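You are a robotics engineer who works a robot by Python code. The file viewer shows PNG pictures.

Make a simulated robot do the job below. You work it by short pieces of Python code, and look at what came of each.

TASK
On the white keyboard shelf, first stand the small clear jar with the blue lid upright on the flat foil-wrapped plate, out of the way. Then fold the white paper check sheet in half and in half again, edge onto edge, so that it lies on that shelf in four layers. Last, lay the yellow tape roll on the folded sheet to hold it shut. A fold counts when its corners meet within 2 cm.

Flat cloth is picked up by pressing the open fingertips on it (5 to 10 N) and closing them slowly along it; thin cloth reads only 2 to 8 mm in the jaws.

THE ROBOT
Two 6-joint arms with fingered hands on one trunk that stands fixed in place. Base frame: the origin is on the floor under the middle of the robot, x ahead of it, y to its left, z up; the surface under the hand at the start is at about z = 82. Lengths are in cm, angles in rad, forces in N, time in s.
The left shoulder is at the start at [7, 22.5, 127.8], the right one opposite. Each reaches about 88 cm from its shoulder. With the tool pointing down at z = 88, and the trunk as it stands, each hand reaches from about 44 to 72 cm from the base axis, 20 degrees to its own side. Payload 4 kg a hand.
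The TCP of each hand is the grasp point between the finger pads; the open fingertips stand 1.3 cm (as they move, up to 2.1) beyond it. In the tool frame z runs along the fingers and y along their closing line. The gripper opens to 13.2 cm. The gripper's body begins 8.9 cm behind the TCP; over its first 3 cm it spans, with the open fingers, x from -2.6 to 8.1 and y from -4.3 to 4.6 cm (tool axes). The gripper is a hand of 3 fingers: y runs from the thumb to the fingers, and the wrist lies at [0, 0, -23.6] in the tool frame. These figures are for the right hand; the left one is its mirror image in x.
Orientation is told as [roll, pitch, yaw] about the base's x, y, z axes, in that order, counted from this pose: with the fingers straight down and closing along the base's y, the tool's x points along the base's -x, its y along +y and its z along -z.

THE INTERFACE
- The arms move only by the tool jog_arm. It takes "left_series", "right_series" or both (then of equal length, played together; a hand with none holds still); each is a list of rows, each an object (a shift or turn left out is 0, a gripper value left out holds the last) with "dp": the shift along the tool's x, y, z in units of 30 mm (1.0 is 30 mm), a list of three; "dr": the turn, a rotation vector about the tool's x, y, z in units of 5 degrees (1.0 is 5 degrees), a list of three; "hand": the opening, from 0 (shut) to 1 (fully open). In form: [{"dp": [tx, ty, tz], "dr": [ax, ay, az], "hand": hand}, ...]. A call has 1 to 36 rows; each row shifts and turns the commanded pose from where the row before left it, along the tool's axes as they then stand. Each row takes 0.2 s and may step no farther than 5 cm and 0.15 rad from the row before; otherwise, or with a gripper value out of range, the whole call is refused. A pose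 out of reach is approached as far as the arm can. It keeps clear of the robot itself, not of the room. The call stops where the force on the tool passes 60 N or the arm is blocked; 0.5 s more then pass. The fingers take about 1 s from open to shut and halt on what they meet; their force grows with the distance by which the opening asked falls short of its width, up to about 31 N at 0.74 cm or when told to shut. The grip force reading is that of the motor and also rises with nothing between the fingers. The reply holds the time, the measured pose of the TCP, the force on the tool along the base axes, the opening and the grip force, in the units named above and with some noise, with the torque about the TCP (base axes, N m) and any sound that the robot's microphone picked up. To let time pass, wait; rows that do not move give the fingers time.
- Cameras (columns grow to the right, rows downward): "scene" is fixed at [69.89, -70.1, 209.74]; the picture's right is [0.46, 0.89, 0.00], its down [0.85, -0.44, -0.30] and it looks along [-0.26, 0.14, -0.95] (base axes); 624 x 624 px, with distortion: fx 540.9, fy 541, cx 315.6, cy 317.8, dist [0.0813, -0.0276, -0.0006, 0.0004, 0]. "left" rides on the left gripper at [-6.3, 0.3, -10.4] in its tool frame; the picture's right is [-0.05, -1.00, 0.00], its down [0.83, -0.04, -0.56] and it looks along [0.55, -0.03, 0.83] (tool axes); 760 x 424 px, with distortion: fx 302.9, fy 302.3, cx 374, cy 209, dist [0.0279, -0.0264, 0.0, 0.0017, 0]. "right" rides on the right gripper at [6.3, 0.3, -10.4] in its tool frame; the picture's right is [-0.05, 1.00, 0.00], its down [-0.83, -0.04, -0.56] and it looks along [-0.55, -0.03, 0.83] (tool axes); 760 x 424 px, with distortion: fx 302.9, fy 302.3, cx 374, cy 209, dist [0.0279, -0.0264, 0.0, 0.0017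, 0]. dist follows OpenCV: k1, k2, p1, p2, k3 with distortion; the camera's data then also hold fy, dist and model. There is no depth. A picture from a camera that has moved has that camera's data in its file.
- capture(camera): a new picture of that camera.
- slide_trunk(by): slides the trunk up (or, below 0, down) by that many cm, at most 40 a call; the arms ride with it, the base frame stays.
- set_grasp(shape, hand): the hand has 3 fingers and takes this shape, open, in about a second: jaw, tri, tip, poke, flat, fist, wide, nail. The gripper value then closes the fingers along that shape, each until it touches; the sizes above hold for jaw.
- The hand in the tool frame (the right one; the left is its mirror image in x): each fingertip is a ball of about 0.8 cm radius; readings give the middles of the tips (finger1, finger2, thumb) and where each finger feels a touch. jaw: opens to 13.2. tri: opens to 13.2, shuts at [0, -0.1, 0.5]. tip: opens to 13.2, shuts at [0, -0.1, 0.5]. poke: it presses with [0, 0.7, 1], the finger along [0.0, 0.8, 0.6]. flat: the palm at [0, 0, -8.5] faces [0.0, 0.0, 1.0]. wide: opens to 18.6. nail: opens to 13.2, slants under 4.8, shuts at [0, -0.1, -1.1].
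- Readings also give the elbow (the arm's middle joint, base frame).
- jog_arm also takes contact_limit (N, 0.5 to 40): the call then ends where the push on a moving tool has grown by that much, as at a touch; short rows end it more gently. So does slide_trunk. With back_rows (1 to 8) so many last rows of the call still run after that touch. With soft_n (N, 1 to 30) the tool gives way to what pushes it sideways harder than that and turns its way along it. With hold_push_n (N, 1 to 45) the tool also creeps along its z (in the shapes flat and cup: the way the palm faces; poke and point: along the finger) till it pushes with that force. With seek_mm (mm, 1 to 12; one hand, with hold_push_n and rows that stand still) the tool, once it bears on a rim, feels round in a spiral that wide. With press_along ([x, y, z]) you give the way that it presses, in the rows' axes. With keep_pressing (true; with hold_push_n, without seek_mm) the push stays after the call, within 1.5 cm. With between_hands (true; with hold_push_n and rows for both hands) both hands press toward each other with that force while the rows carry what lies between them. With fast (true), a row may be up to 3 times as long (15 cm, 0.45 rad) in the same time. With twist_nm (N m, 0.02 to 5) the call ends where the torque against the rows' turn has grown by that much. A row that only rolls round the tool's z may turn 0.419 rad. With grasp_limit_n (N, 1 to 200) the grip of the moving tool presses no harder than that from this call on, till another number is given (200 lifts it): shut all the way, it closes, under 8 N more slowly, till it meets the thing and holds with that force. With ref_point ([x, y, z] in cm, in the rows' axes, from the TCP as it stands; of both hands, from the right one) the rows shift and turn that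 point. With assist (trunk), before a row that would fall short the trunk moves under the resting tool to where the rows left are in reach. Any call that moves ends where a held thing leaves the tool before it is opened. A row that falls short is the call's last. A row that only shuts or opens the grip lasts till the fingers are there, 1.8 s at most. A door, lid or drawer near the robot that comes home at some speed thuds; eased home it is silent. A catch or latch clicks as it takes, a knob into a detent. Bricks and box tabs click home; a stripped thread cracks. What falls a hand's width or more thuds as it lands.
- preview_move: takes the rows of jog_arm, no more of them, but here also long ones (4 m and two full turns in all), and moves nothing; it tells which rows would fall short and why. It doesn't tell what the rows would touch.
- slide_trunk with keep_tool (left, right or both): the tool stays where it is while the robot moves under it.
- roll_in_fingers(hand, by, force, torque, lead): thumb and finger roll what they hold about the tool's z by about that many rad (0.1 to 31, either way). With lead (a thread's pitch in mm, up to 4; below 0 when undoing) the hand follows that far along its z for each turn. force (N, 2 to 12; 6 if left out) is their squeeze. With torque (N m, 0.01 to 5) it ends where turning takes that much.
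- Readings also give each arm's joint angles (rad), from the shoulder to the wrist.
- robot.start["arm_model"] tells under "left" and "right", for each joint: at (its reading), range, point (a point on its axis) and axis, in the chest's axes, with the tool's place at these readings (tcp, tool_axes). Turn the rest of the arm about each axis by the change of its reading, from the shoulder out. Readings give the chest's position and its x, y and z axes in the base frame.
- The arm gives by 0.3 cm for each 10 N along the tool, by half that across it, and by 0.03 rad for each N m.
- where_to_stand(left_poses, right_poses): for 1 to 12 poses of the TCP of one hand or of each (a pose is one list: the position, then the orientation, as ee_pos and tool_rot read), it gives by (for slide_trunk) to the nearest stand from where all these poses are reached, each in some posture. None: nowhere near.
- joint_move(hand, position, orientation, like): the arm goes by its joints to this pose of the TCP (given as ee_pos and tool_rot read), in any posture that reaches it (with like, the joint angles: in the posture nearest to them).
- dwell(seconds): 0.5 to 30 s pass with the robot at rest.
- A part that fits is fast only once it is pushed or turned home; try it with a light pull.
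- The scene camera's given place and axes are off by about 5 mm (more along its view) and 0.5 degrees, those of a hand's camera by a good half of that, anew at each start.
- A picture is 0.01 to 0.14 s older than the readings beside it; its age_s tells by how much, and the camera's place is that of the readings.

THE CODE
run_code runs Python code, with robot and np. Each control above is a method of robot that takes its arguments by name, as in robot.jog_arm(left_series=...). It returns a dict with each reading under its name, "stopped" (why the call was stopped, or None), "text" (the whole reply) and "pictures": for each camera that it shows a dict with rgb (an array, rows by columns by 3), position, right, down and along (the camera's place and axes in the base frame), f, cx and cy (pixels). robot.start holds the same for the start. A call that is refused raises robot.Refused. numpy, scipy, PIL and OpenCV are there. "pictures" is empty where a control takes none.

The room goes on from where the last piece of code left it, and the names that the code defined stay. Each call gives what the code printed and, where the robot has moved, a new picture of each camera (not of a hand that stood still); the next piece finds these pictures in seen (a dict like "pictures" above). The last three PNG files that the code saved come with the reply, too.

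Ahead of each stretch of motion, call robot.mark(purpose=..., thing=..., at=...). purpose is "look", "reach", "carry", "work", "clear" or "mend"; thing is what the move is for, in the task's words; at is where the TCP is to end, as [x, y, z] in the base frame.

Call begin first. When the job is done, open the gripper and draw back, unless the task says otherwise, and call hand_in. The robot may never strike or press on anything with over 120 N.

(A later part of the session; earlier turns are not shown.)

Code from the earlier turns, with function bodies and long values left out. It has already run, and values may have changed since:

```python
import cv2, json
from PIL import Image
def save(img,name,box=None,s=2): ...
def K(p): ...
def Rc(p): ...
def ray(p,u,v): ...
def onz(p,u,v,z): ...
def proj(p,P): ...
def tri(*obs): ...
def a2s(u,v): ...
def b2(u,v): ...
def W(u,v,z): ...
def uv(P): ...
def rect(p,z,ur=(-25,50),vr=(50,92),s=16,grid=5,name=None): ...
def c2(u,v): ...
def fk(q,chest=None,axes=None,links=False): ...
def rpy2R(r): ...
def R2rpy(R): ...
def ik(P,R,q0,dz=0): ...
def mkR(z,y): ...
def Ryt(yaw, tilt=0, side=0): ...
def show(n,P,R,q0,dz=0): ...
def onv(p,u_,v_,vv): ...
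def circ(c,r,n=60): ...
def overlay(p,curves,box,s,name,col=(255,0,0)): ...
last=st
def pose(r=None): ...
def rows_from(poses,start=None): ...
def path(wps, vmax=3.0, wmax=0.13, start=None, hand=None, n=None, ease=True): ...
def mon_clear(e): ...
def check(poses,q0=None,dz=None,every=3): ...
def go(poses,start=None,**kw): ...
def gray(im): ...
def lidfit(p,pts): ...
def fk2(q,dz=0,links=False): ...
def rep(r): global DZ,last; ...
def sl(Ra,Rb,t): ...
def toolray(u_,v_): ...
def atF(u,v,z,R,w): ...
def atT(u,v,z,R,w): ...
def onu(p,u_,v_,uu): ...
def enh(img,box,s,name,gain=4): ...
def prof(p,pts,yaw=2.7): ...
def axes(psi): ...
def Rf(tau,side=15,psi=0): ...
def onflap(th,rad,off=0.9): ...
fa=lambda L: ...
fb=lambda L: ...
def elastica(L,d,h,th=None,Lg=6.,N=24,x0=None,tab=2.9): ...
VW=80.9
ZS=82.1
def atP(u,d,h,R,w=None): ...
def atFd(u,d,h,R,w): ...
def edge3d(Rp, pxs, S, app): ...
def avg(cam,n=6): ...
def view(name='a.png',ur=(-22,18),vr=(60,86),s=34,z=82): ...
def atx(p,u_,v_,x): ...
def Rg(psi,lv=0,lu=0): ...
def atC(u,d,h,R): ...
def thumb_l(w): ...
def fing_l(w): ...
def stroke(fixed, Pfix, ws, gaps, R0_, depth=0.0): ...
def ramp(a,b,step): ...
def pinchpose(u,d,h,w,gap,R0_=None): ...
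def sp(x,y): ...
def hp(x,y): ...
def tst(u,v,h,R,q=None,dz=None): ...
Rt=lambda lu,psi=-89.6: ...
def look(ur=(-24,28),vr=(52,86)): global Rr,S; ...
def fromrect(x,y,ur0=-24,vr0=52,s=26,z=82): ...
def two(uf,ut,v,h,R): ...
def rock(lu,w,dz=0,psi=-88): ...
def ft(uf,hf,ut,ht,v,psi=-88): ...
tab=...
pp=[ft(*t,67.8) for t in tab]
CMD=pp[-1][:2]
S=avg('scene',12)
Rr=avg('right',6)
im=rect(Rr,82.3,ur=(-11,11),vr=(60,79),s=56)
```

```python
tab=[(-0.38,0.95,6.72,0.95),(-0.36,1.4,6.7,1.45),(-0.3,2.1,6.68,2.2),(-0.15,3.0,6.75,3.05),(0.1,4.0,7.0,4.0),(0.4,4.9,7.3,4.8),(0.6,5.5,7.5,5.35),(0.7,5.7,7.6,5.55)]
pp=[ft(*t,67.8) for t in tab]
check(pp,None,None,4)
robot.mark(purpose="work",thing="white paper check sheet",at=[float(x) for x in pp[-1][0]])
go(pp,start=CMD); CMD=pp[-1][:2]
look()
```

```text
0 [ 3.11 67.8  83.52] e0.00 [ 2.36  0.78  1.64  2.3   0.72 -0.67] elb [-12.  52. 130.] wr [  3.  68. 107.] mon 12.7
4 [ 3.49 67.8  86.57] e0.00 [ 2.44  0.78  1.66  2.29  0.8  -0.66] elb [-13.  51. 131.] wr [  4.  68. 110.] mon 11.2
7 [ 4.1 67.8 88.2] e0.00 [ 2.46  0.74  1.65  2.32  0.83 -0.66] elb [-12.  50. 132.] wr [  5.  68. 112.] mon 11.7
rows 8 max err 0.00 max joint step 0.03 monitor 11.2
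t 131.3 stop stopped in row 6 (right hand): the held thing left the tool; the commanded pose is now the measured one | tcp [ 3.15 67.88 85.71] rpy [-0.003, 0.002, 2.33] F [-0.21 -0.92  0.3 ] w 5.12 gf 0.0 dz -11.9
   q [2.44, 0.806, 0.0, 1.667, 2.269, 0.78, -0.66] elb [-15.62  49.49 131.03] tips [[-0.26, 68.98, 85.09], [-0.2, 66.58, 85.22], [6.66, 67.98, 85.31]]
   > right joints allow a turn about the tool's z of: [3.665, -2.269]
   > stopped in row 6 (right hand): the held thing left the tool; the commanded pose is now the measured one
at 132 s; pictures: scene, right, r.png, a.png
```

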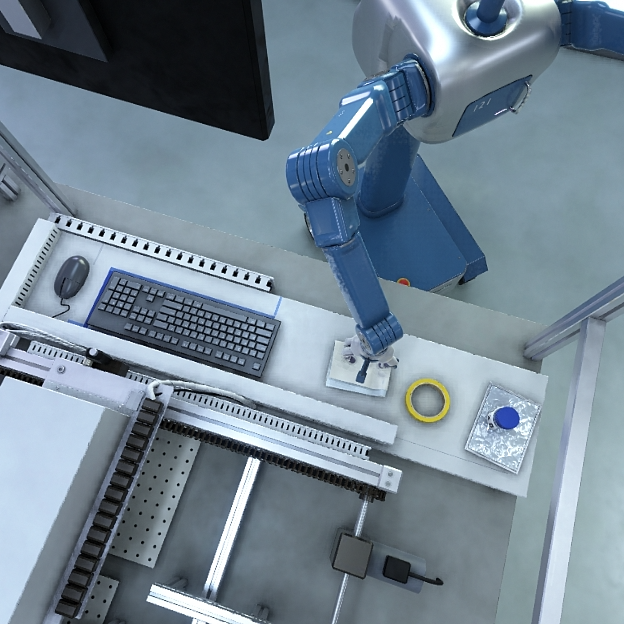

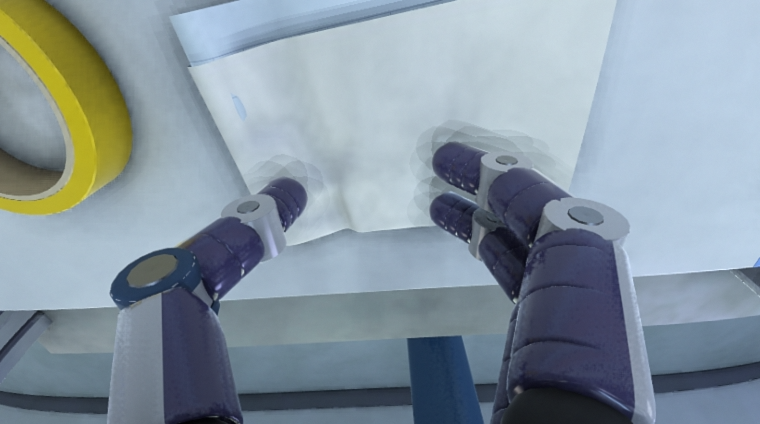

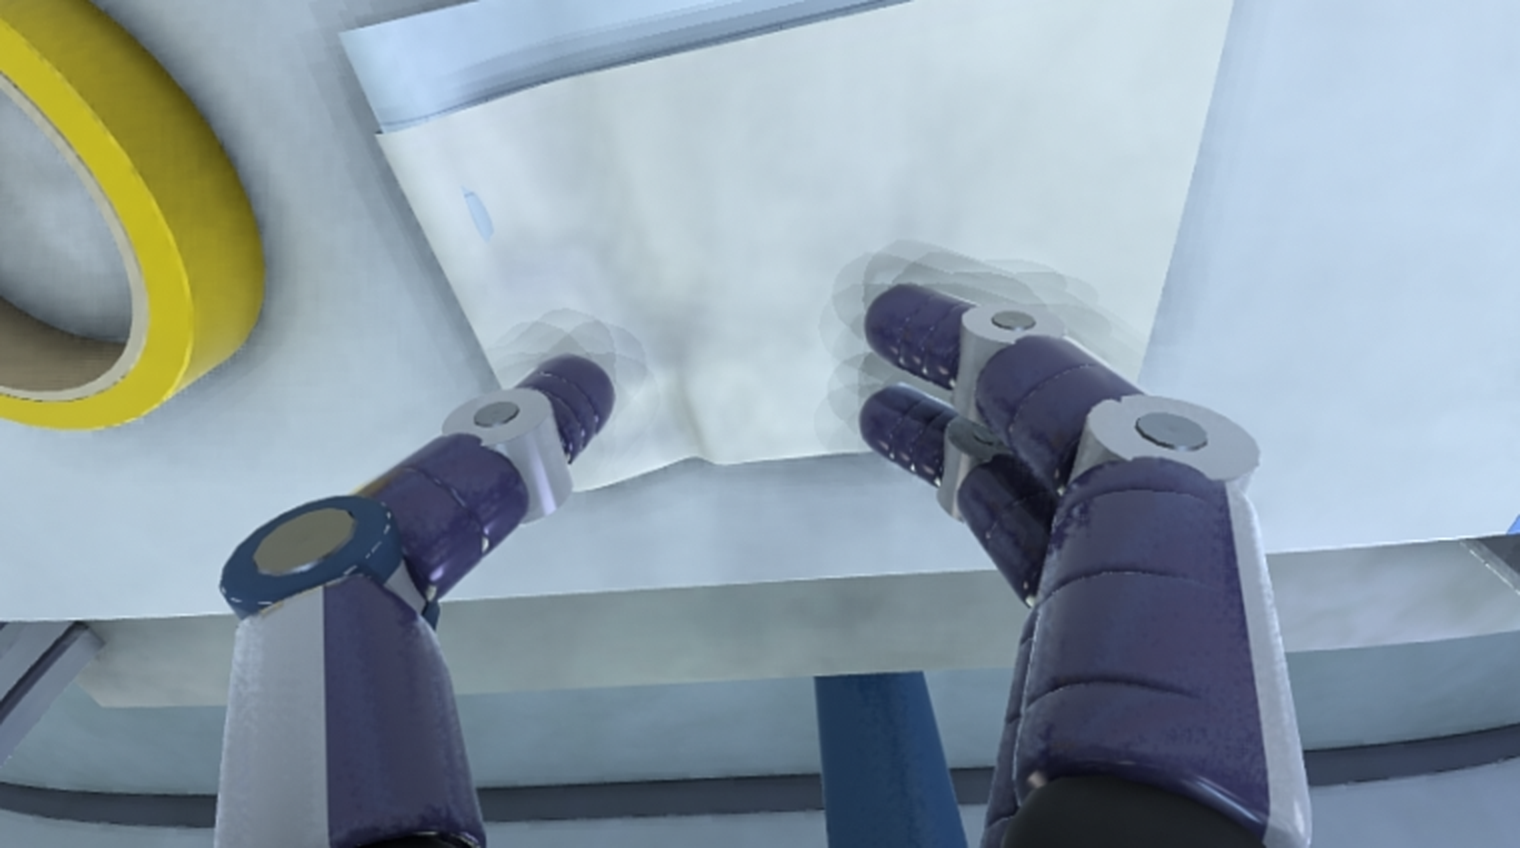

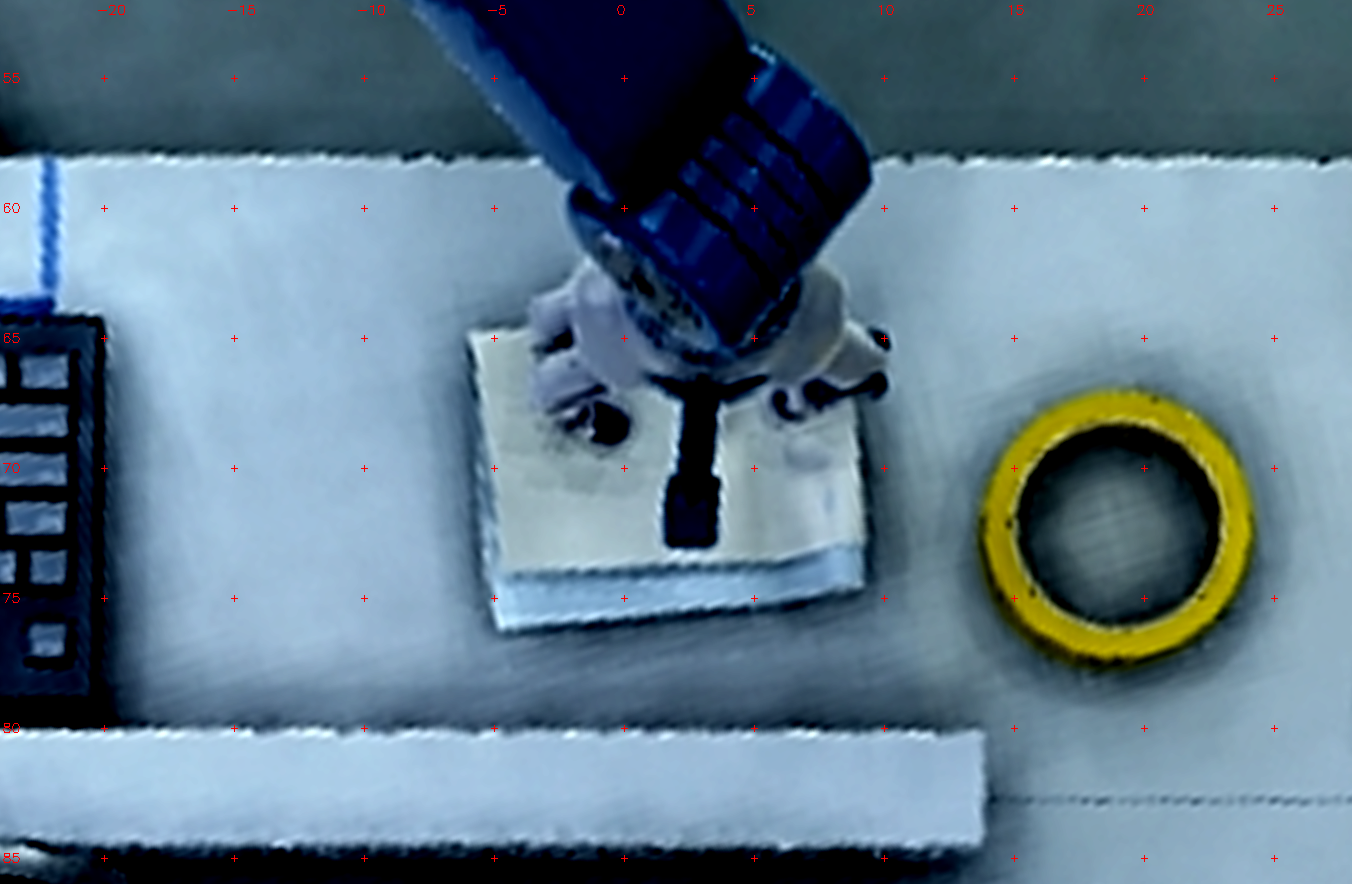

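```python
CMD=pose()
for b in [(340,33),(376,134),(500,388)]:
    print(b,[uv(onz(Rr,*hp(*b),z)).round(1).tolist() for z in (83,83.5,84,84.5)])
S=avg('scene',10)
im=rect(S,82,ur=(-9,13),vr=(60,79),s=56);Image.fromarray(np.clip((im.astype(float)-120)*2.2,0,255).astype(np.uint8)).save('a.png')
q0=np.array(last['right_joint angles'])
for psi,lv,lu in [(-90,10,0),(-90,15,0),(-90,20,0),(-110,11,-4),(-110,15,-5.5),(-135,8,-8),(-135,11,-11)]:
    print(psi,lv,lu,end=' ');tst(19.1,72.4,1.6,Rg(psi,lv,lu))
for psi,lv,lu in [(-90,10,0),(-90,15,0),(-90,20,0),(-70,15,5.5)]:
    print(psi,lv,lu,end=' ');tst(1.5,70,1.8,Rg(psi,lv,lu))
```

```text
(340, 33) [[10.3, 74.5, 83.0], [10.0, 74.4, 83.5], [9.8, 74.4, 84.0], [9.5, 74.4, 84.5]]
(376, 134) [[10.4, 72.7, 83.0], [10.1, 72.8, 83.5], [9.8, 72.8, 84.0], [9.5, 72.9, 84.5]]
(500, 388) [[9.7, 66.8, 83.0], [9.4, 67.1, 83.5], [9.2, 67.3, 84.0], [8.9, 67.6, 84.5]]
-90 10 0 (19.1, 72.4, 1.6) e0.00 [ 2.09  0.28  1.3   2.76  0.64 -0.75] elb [  4.  49. 128.] mon 28.9
-90 15 0 (19.1, 72.4, 1.6) e0.00 [ 2.12  0.27  1.39  2.6   0.54 -0.58] elb [  5.  48. 129.] mon 28.8
-90 20 0 (19.1, 72.4, 1.6) e0.00 [ 2.14  0.25  1.47  2.37  0.45 -0.34] elb [  5.  48. 130.] mon 28.9
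-110 11 -4 (19.1, 72.4, 1.6) e0.00 [ 2.12  0.32  1.36  2.77  0.55 -1.12] elb [  3.  49. 129.] mon 27.4
-110 15 -5.5 (19.1, 72.4, 1.6) e0.00 [ 2.15  0.32  1.45  2.63  0.43 -0.99] elb [  3.  49. 130.] mon 26.8
-135 8 -8 (19.1, 72.4, 1.6) e0.49 [ 2.14  0.36  1.37  2.86  0.53 -1.67] elb [  2.  50. 129.] mon 26.1
-135 11 -11 (19.1, 72.4, 1.6) e0.04 [ 2.16  0.39  1.43  2.86  0.43 -1.69] elb [  1.  50. 129.] mon 25.0
-90 10 0 (1.5, 70, 1.8) e0.00 [ 2.46  0.89  1.75  1.87  0.69 -0.41] elb [-16.  51. 129.] mon 9.5
-90 15 0 (1.5, 70, 1.8) e0.00 [ 2.49  0.93  1.84  1.63  0.68 -0.2 ] elb [-18.  51. 129.] mon 8.9
-90 20 0 (1.5, 70, 1.8) e0.00 [2.51 0.96 1.91 1.4  0.69 0.01] elb [-18.  51. 129.] mon 8.6
-70 15 5.5 (1.5, 70, 1.8) e0.00 [2.43 0.8  1.81 1.71 0.69 0.17] elb [-14.  51. 131.] mon 11.1
at 132 s; pictures: a.png
```

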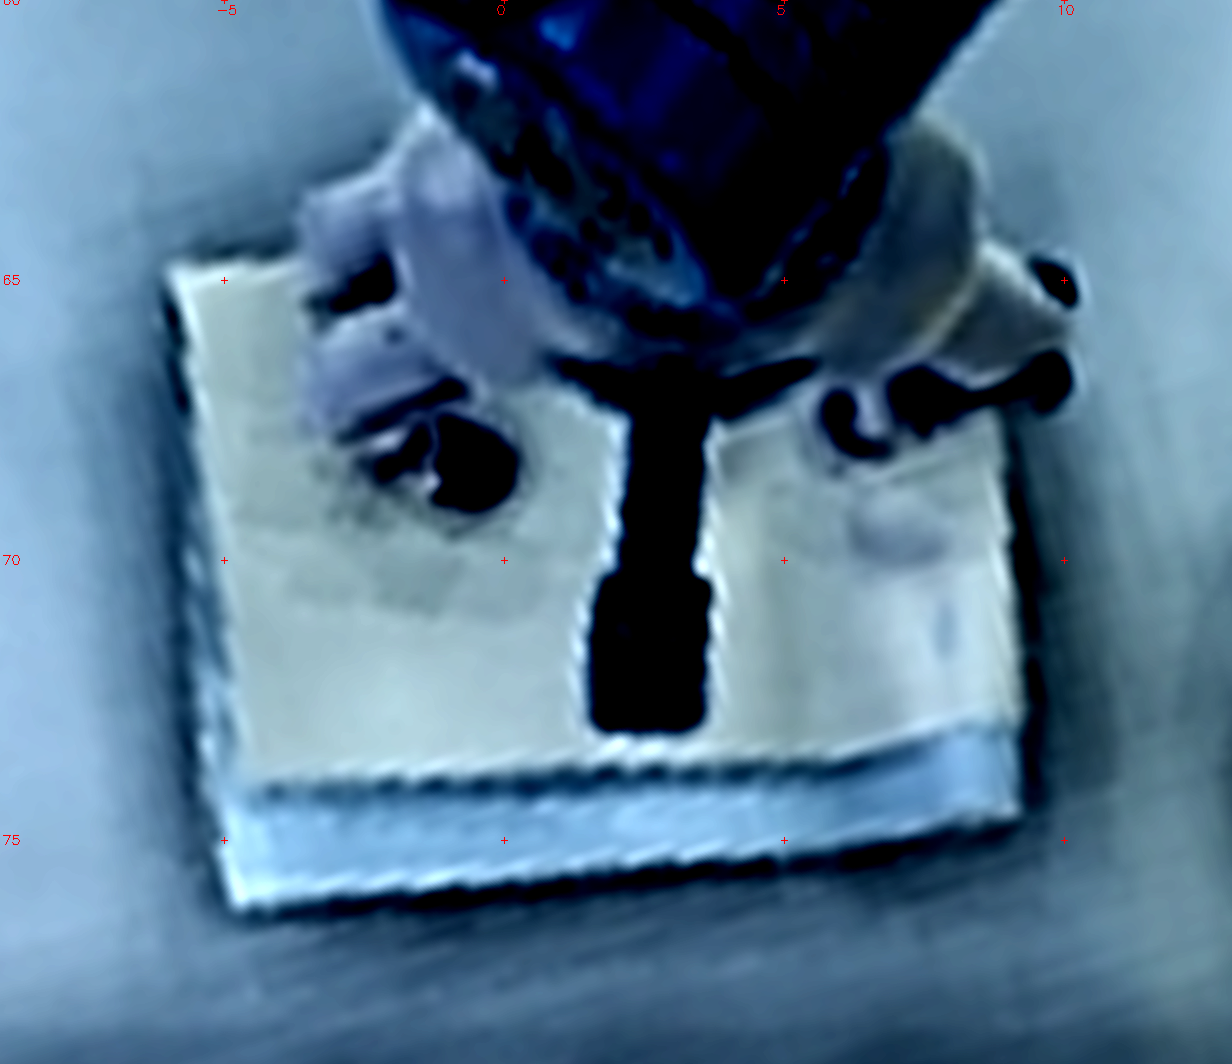

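```python
tab=[(-0.15,3.45,6.7,3.55,68.0),(0.25,4.0,7.05,4.05,68.5),(1.0,4.3,7.7,4.2,69.6),(1.7,4.1,8.3,3.95,70.7),(1.9,3.4,8.5,3.25,71.35),(1.75,2.7,8.4,2.55,71.5),(1.45,2.0,8.25,1.9,71.5),(1.2,1.45,8.15,1.38,71.5),(1.05,1.05,8.08,1.0,71.5),(1.0,0.8,8.05,0.75,71.5),(1.0,0.72,8.05,0.64,71.5)]
pp=[ft(*t) for t in tab]
check(pp,None,None,4)
robot.mark(purpose="work",thing="white paper check sheet",at=[float(x) for x in pp[-1][0]])
r=go(pp,start=CMD); CMD=pp[-1][:2] if not r['stopped'] else pose()
look()
```

```text
0 [ 3.21 68.   86.07] e0.00 [ 2.44  0.8   1.66  2.28  0.78 -0.67] elb [-14.  51. 131.] wr [  3.  68. 110.] mon 10.9
4 [ 5.15 71.35 85.9 ] e0.00 [ 2.29  0.66  1.46  2.52  0.81 -0.82] elb [ -8.  52. 130.] wr [  6.  71. 110.] mon 16.2
8 [ 4.51 71.5  83.6 ] e0.00 [ 2.24  0.68  1.45  2.53  0.76 -0.85] elb [ -9.  52. 129.] wr [  5.  71. 107.] mon 16.6
10 [ 4.47 71.5  83.25] e0.00 [ 2.23  0.68  1.45  2.53  0.76 -0.85] elb [ -8.  52. 129.] wr [  5.  71. 107.] mon 16.8
rows 11 max err 0.00 max joint step 0.08 monitor 10.9
t 134.1 stop None | tcp [ 4.53 71.57 83.55] rpy [0.018, 0.003, 2.315] F [ 1.13 -0.42  4.3 ] w 5.21 gf 0.0 dz -11.9
   q [2.246, 0.682, 0.0, 1.454, 2.52, 0.759, -0.838] elb [-10.06  50.13 129.51] tips [[1.1, 72.62, 83.0], [1.2, 70.22, 83.13], [8.03, 71.72, 83.08]]
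   > right joints allow a turn about the tool's z of: [3.84, -2.094]
at 134 s; pictures: scene, right, r.png, a.png
```

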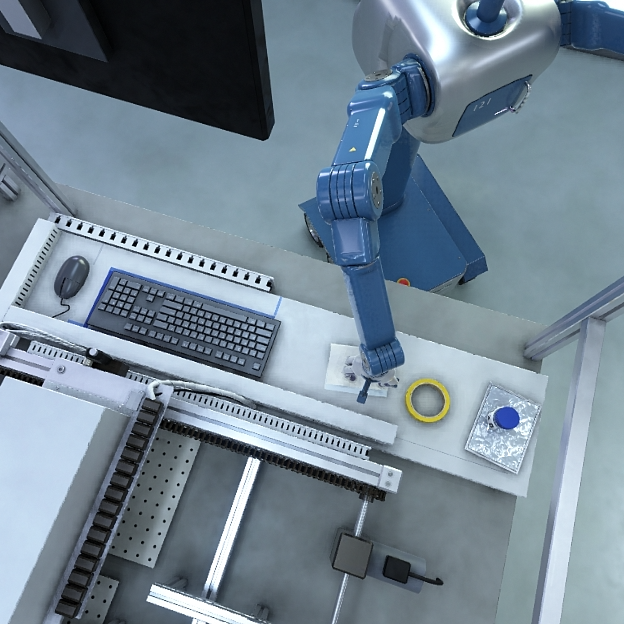

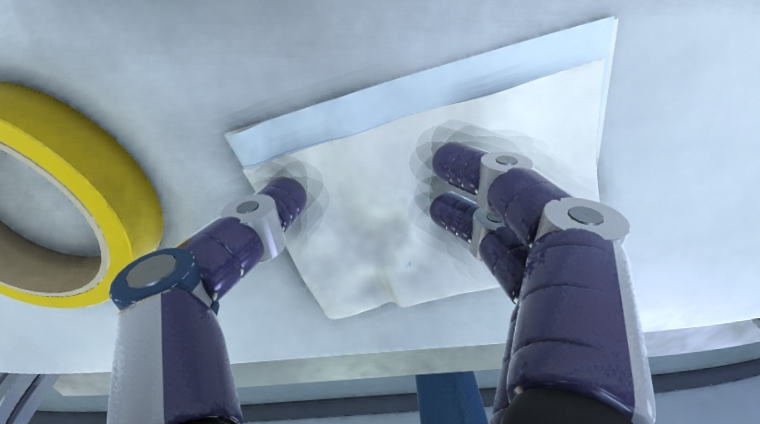

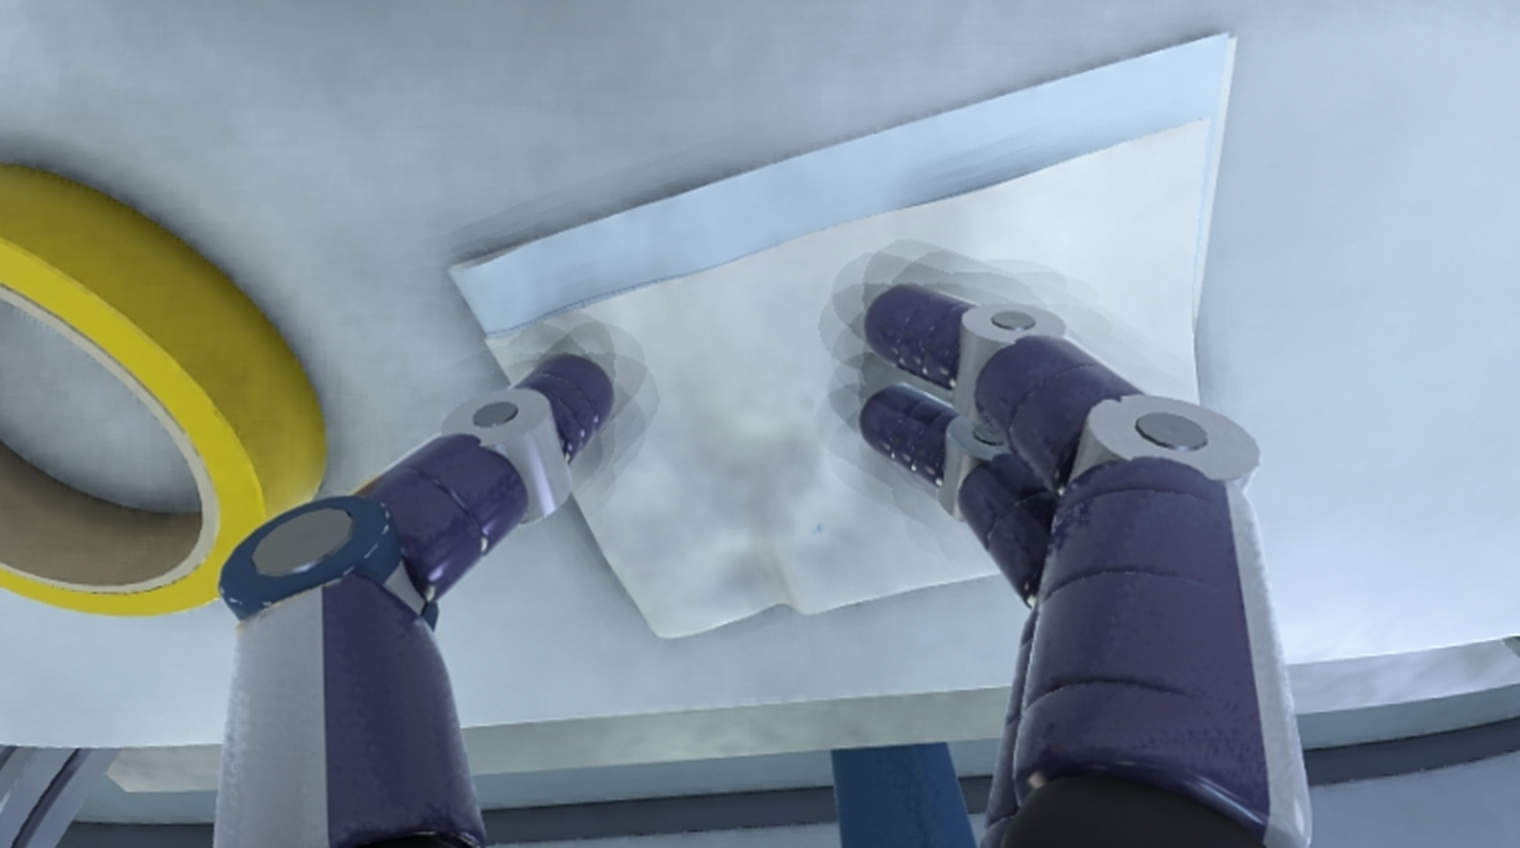

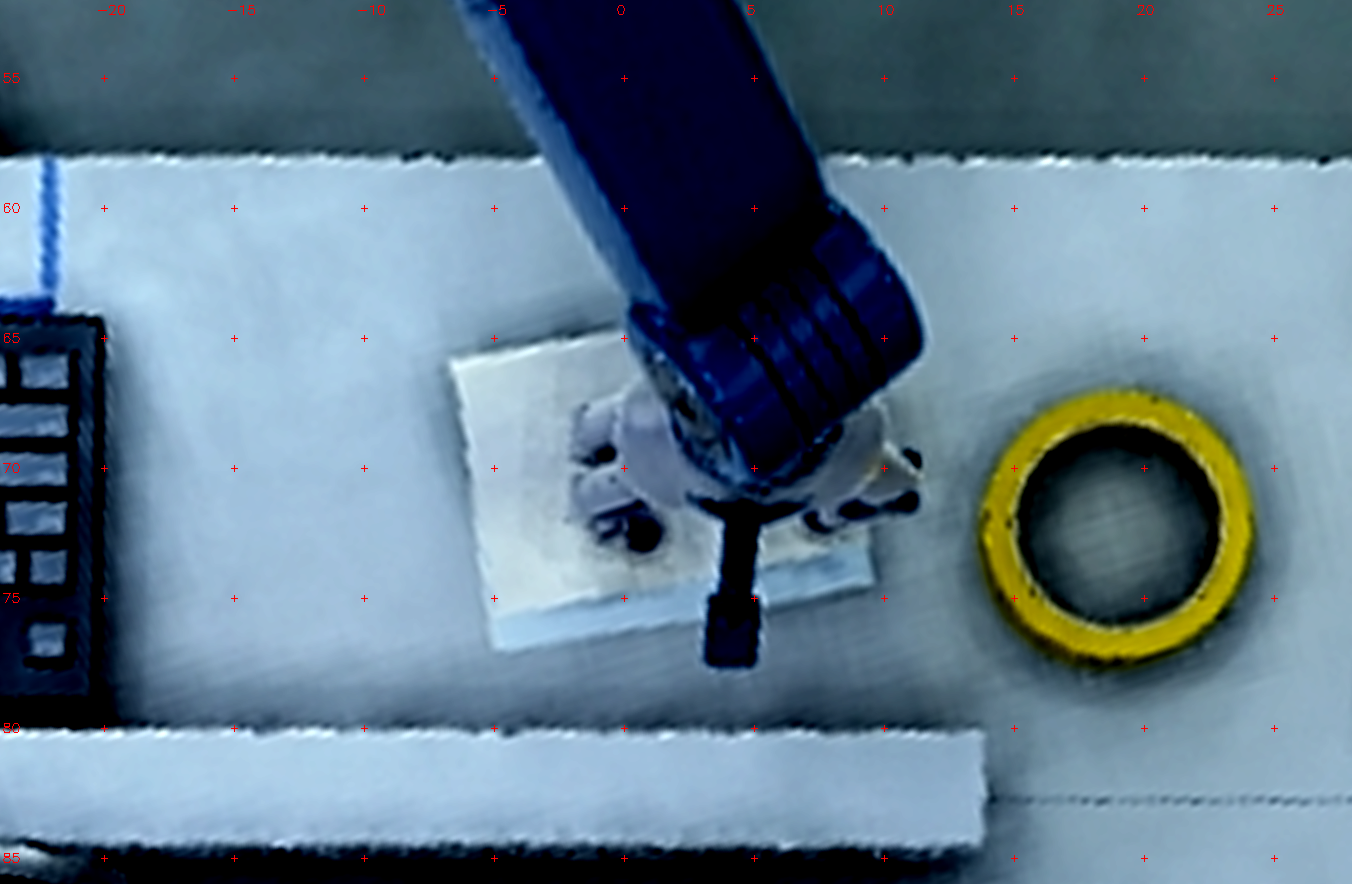

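```python
Rr=avg('right',8);S=avg('scene',8)
c={n:uv(onz(Rr,*hp(*b),z)) for n,b,z in [('Blow',(1237,37),82.2),('Bup',(1228,33),82.4),('Tup',(1210,118),82.45),('spineB',(449,270),82.6),('spineNear',(660,636),83)]}
print(c);print('Tup-Bup',np.linalg.norm(c['Tup']-c['Bup']),'Tup-Blow',np.linalg.norm(c['Tup']-c['Blow']))
save(Rr['rgb'],'r.png',(540,0,660,200),6)
def tape(S):
    im=S['rgb'].astype(int);m=(im[...,0]-im[...,2]>60)&(im[...,1]-im[...,2]>50)
    m[:330]=0;m[460:]=0
    return m
im=rect(S,84.4,ur=(11,27),vr=(64,80),s=50,grid=0).astype(int)
m=((im[...,0]-im[...,2]>70)&(im[...,1]>170)).astype(np.uint8)
ys,xs=np.nonzero(m);pts=np.c_[11+xs/50,64+ys/50]
A=np.c_[2*pts,np.ones(len(pts))];sol=np.linalg.lstsq(A,(pts**2).sum(1),rcond=None)[0];print(sol[:2],np.sqrt(sol[2]+sol[0]**2+sol[1]**2))
rect(S,84.4,ur=(11,27),vr=(64,80),s=50,grid=1,name='a.png');
# outer top edge of the roll seen by the hand camera
E=np.array([uv(onz(Rr,*hp(*b),84.45)) for b in [(0,240),(100,302),(180,372),(240,447),(263,505),(225,590),(120,616),(0,584)]]);print(E)
A=np.c_[2*E[:,:2],np.ones(len(E))];sol=np.linalg.lstsq(A,(E[:,:2]**2).sum(1),rcond=None)[0];print(sol[:2],np.sqrt(sol[2]+sol[0]**2+sol[1]**2))
```

```text
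{'Blow': array([-4.07, 76.63, 82.2 ]), 'Bup': array([-3.76, 76.72, 82.4 ]), 'Tup': array([-3.82, 75.44, 82.45]), 'spineB': array([10.06, 74.14, 82.6 ]), 'spineNear': array([ 7.81, 63.32, 83.  ])}
Tup-Bup 1.2790255236570864 Tup-Blow 1.2418018466911327
[18.63 72.7 ] 4.53477557810299
[[16.15 76.   84.45]
 [15.05 74.78 84.45]
 [14.46 73.38 84.45]
 [14.29 71.72 84.45]
 [14.62 70.29 84.45]
 [16.81 67.96 84.45]
 [19.89 67.33 84.45]
 [22.36 68.57 84.45]]
[19.12 72.16] 4.846746754765421
at 134 s; pictures: r.png, a.png
```

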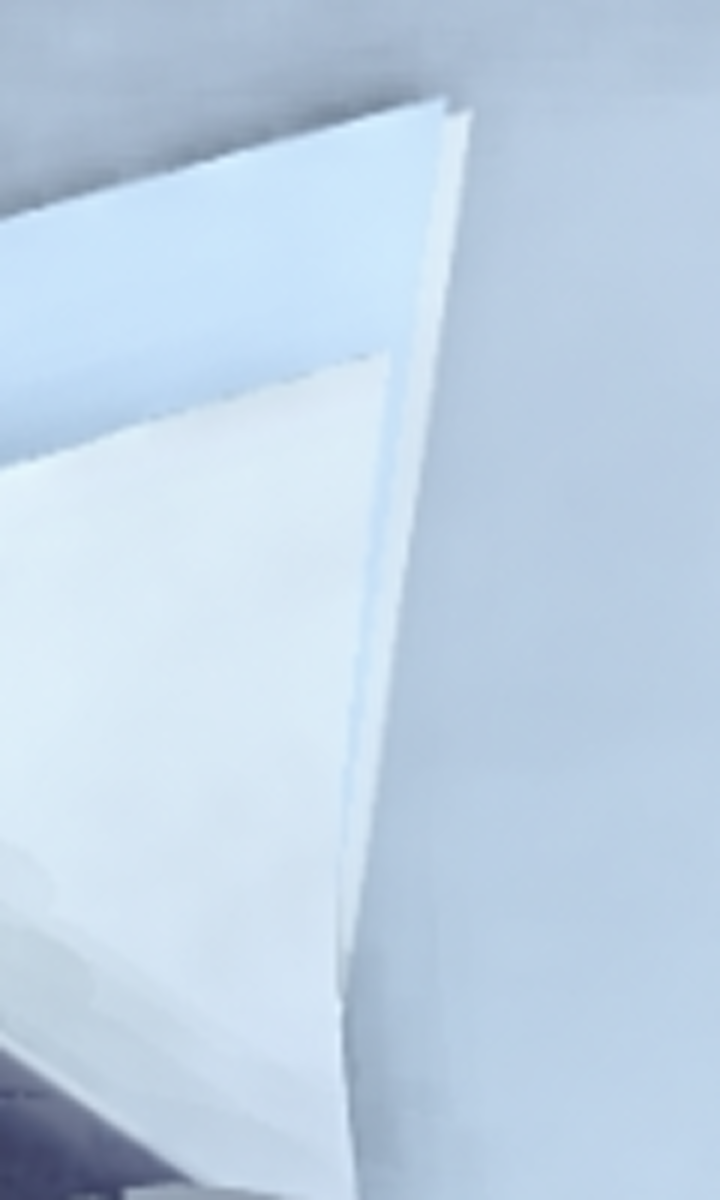

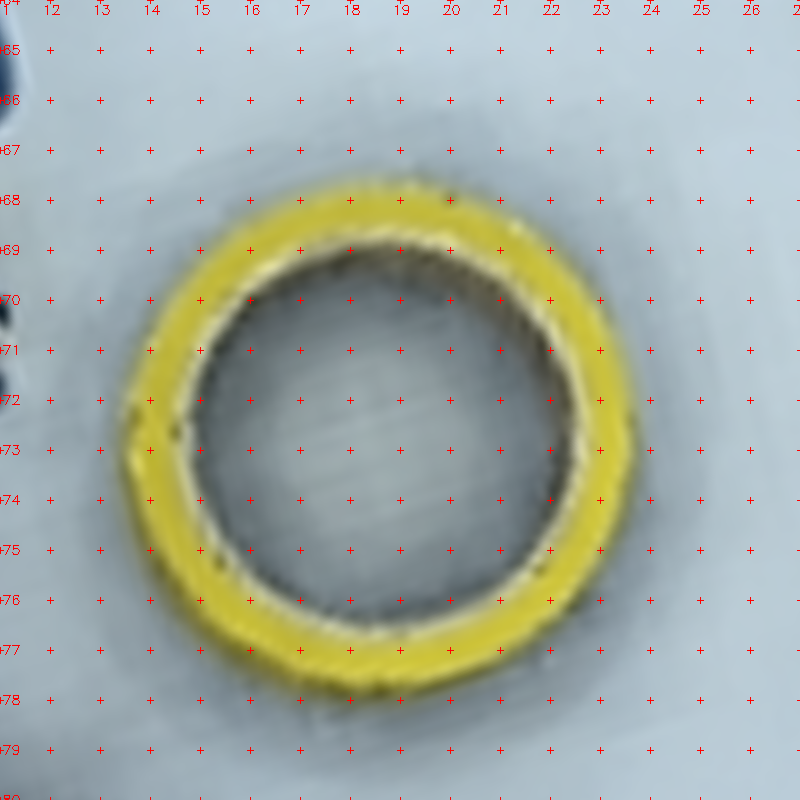

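```python
RT=Rg(-90,11,0)
pre=[ft(0.98,0.95,8.1,0.92,71.5),ft(0.9,1.5,8.35,1.48,71.5),ft(0.85,2.4,8.7,2.4,71.5),ft(0.9,3.5,9.2,3.5,71.5)]
w0=pre[-1][2]*13.2;print(w0)
rest=path([atC(6.5,VW-71.6,5.6,Rg(-88.5,2,0)),atC(13,VW-72.1,6.3,Rg(-89.5,7,0)),atC(19.05,VW-72.5,5.0,RT)],vmax=2.2,wmax=0.1,start=pre[-1][:2],hand=(w0/13.2,11.9/13.2,0,0.75))
pp=pre+rest
check(pp,None,None,3)
robot.mark(purpose="reach",thing="yellow tape roll",at=[float(x) for x in atC(19.05,VW-72.5,1.65,RT)[0]])
r=go(pp,start=CMD); CMD=pp[-1][:2] if not r['stopped'] else pose()
look(ur=(-16,36))
```

```text
6.579999999999999
0 [ 4.49 71.5  83.51] e0.00 [ 2.24  0.68  1.45  2.53  0.76 -0.85] elb [ -9.  52. 129.] wr [  5.  71. 107.] mon 16.5
3 [ 4.99 71.5  86.07] e0.00 [ 2.31  0.68  1.47  2.52  0.81 -0.84] elb [ -9.  52. 130.] wr [  5.  71. 110.] mon 15.4
6 [ 7.72 71.67 88.43] e0.00 [ 2.35  0.61  1.49  2.52  0.78 -0.79] elb [ -8.  51. 132.] wr [  8.  70. 112.] mon 16.4
9 [13.43 72.07 88.84] e0.00 [ 2.28  0.44  1.44  2.63  0.72 -0.76] elb [ -2.  49. 132.] wr [ 13.  69. 112.] mon 21.7
12 [18.46 72.38 87.76] e0.00 [ 2.19  0.3   1.35  2.72  0.68 -0.73] elb [  3.  48. 131.] wr [ 18.  68. 111.] mon 26.8
13 [19.05 72.41 87.54] e0.00 [ 2.17  0.29  1.34  2.73  0.67 -0.73] elb [  3.  48. 130.] wr [ 19.  68. 111.] mon 27.4
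rows 14 max err 0.00 max joint step 0.06 monitor 15.2
t 137.3 stop None | tcp [19.01 72.37 87.65] rpy [0.002, 0.19, 2.349] F [ 0.42 -0.14 -0.3 ] w 11.73 gf 0.0 dz -11.9
   q [2.182, 0.286, 0.0, 1.339, 2.726, 0.681, -0.721] elb [  2.06  46.46 131.02] tips [[12.25, 73.53, 87.43], [12.35, 71.27, 86.86], [25.96, 72.56, 87.22]]
   > right joints allow a turn about the tool's z of: [3.665, -2.094]
at 137 s; pictures: scene, right, r.png, a.png
```

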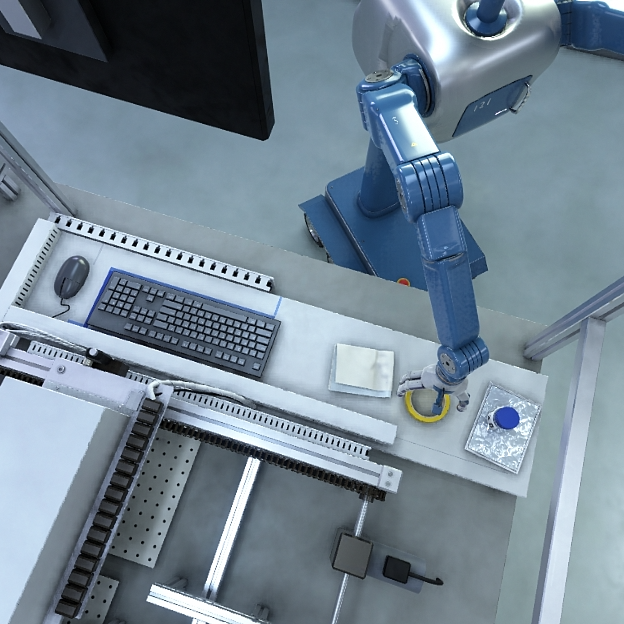

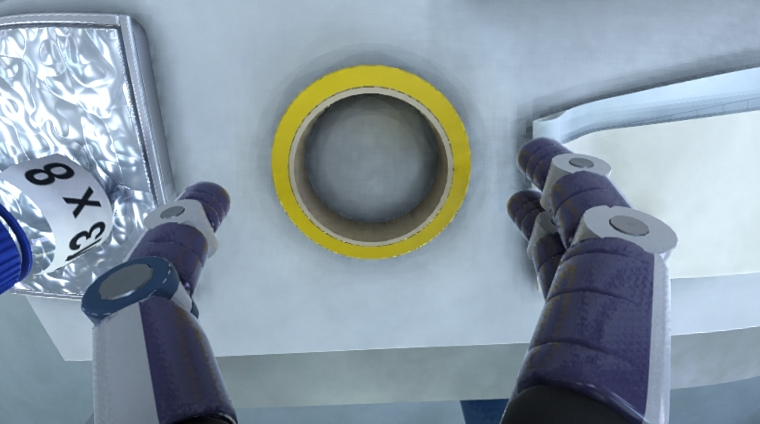

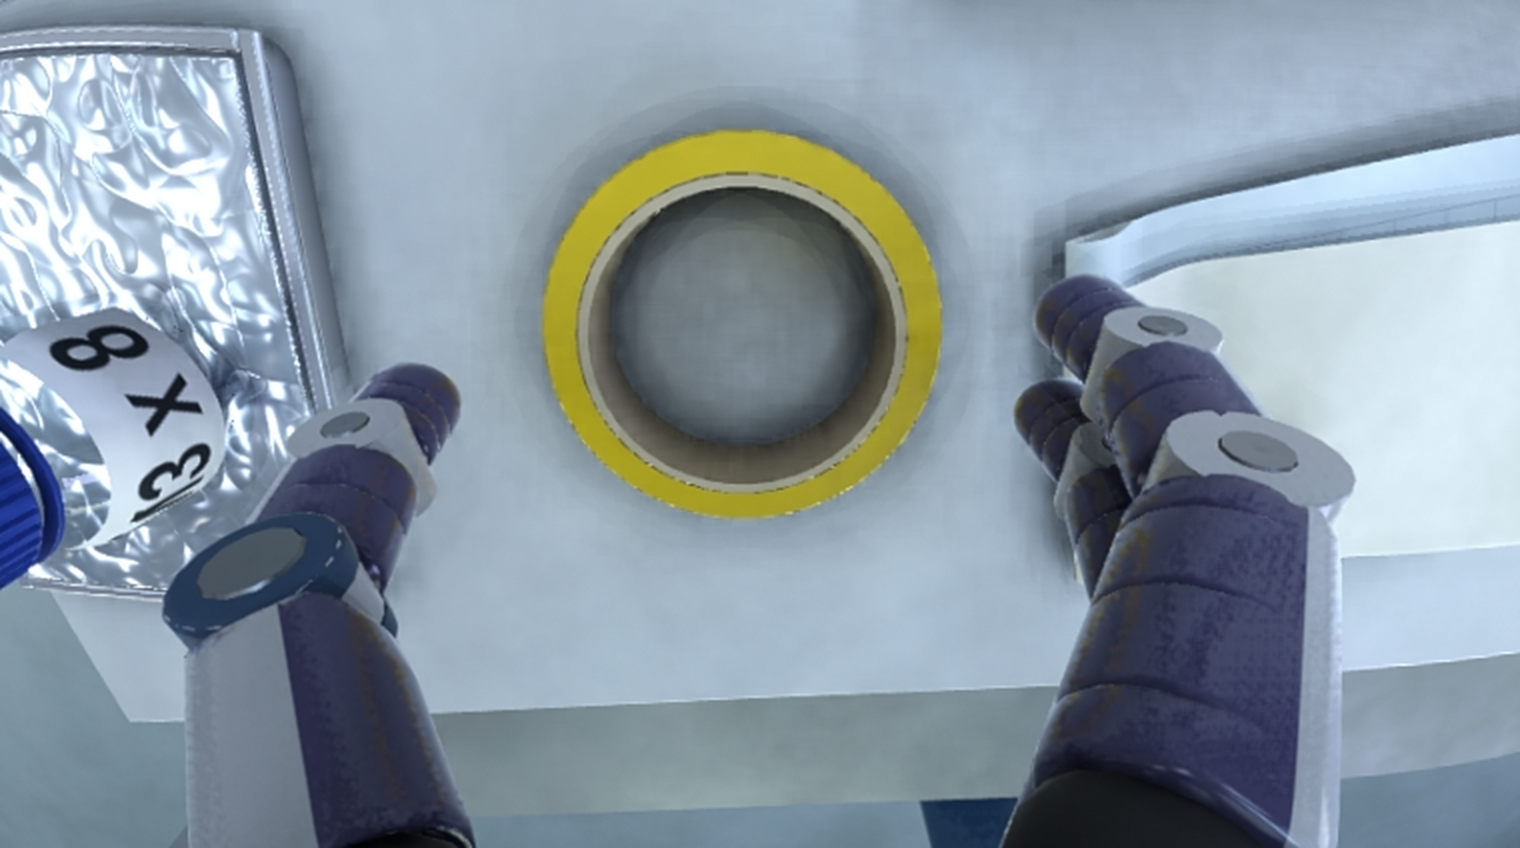

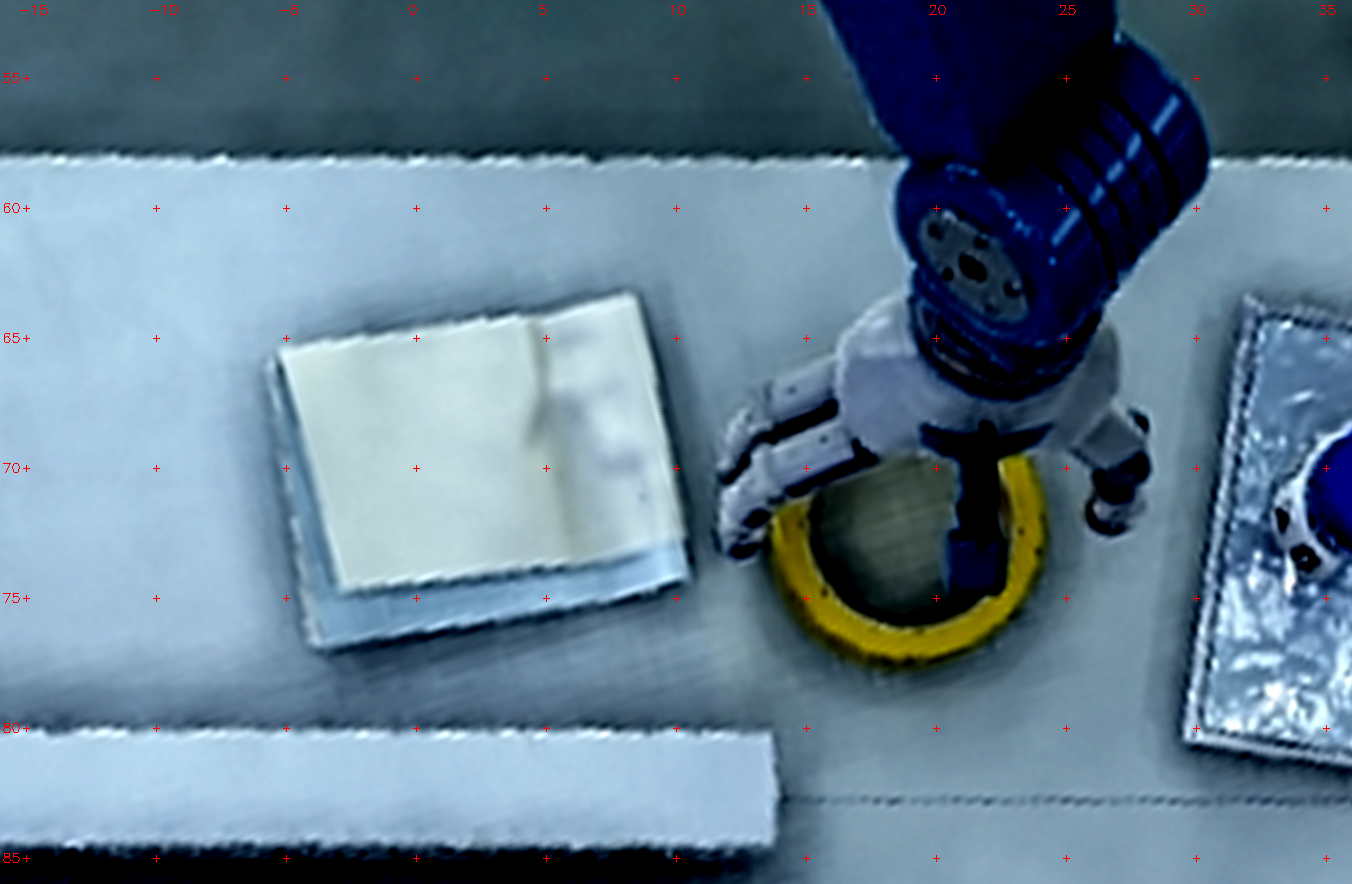

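```python
im=Rr['rgb'].astype(int);m=((im[...,0]-im[...,2]>70)&(im[...,1]-im[...,2]>70)).astype(np.uint8)
cs,_=cv2.findContours(m,cv2.RETR_EXTERNAL,cv2.CHAIN_APPROX_NONE);c=max(cs,key=len)[:,0]
def fitc(E):
    A=np.c_[2*E[:,:2],np.ones(len(E))];s=np.linalg.lstsq(A,(E[:,:2]**2).sum(1),rcond=None)[0];return s[:2].round(2),round(float(np.sqrt(s[2]+s[0]**2+s[1]**2)),2)
for z in (84.2,84.5): print(z,fitc(np.array([uv(onz(Rr,*p,z)) for p in c[::5]])))
print('spine',[uv(onz(Rr,*hp(1066,241),z)) for z in (83,83.5,84)])
q0=np.array(last['right_joint angles']);tst(19.05,72.5,1.6,RT)
```

```text
84.2 (array([19.29, 72.29]), 4.96)
84.5 (array([19.28, 72.37]), 4.86)
spine [array([10.95, 74.27, 83.  ]), array([11.19, 74.34, 83.5 ]), array([11.43, 74.41, 84.  ])]
(19.05, 72.5, 1.6) e0.00 [ 2.1   0.28  1.31  2.74  0.62 -0.73] elb [  4.  49. 128.] mon 28.8
at 137 s; pictures: none, as the robot has not moved
```

```python
G=atC(19.2,VW-72.5,1.35,RT)
pp=path([G],vmax=1.2,start=CMD,hand=(11.9/13.2,11.3/13.2,0,0.6))
pp+= [(G[0],G[1],0.0)]
robot.mark(purpose="reach",thing="yellow tape roll",at=[float(x) for x in G[0]])
r=go(pp,start=CMD,grasp_limit_n=12); CMD=pp[-1][:2] if not r['stopped'] else pose()
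look(ur=(-16,36))
```

```text
t 140.1 stop None | tcp [19.23 72.6  83.95] rpy [0.0, 0.19, 2.349] F [ 0.14 -0.   -0.3 ] w 9.32 gf 12.1 dz -11.9
   q [2.094, 0.279, 0.0, 1.304, 2.742, 0.627, -0.724] elb [  2.55  47.1  128.7 ] tips [[13.91, 73.86, 83.67], [13.87, 71.49, 83.27], [25.06, 72.76, 83.58]]
   > right_touch: [[1.07, 4.69, 0.51], [-1.04, 4.62, 0.61], [-0.07, -5.09, 0.26]]
   > right joints allow a turn about the tool's z of: [3.665, -2.269]
at 140 s; pictures: scene, right, r.png, a.png
```

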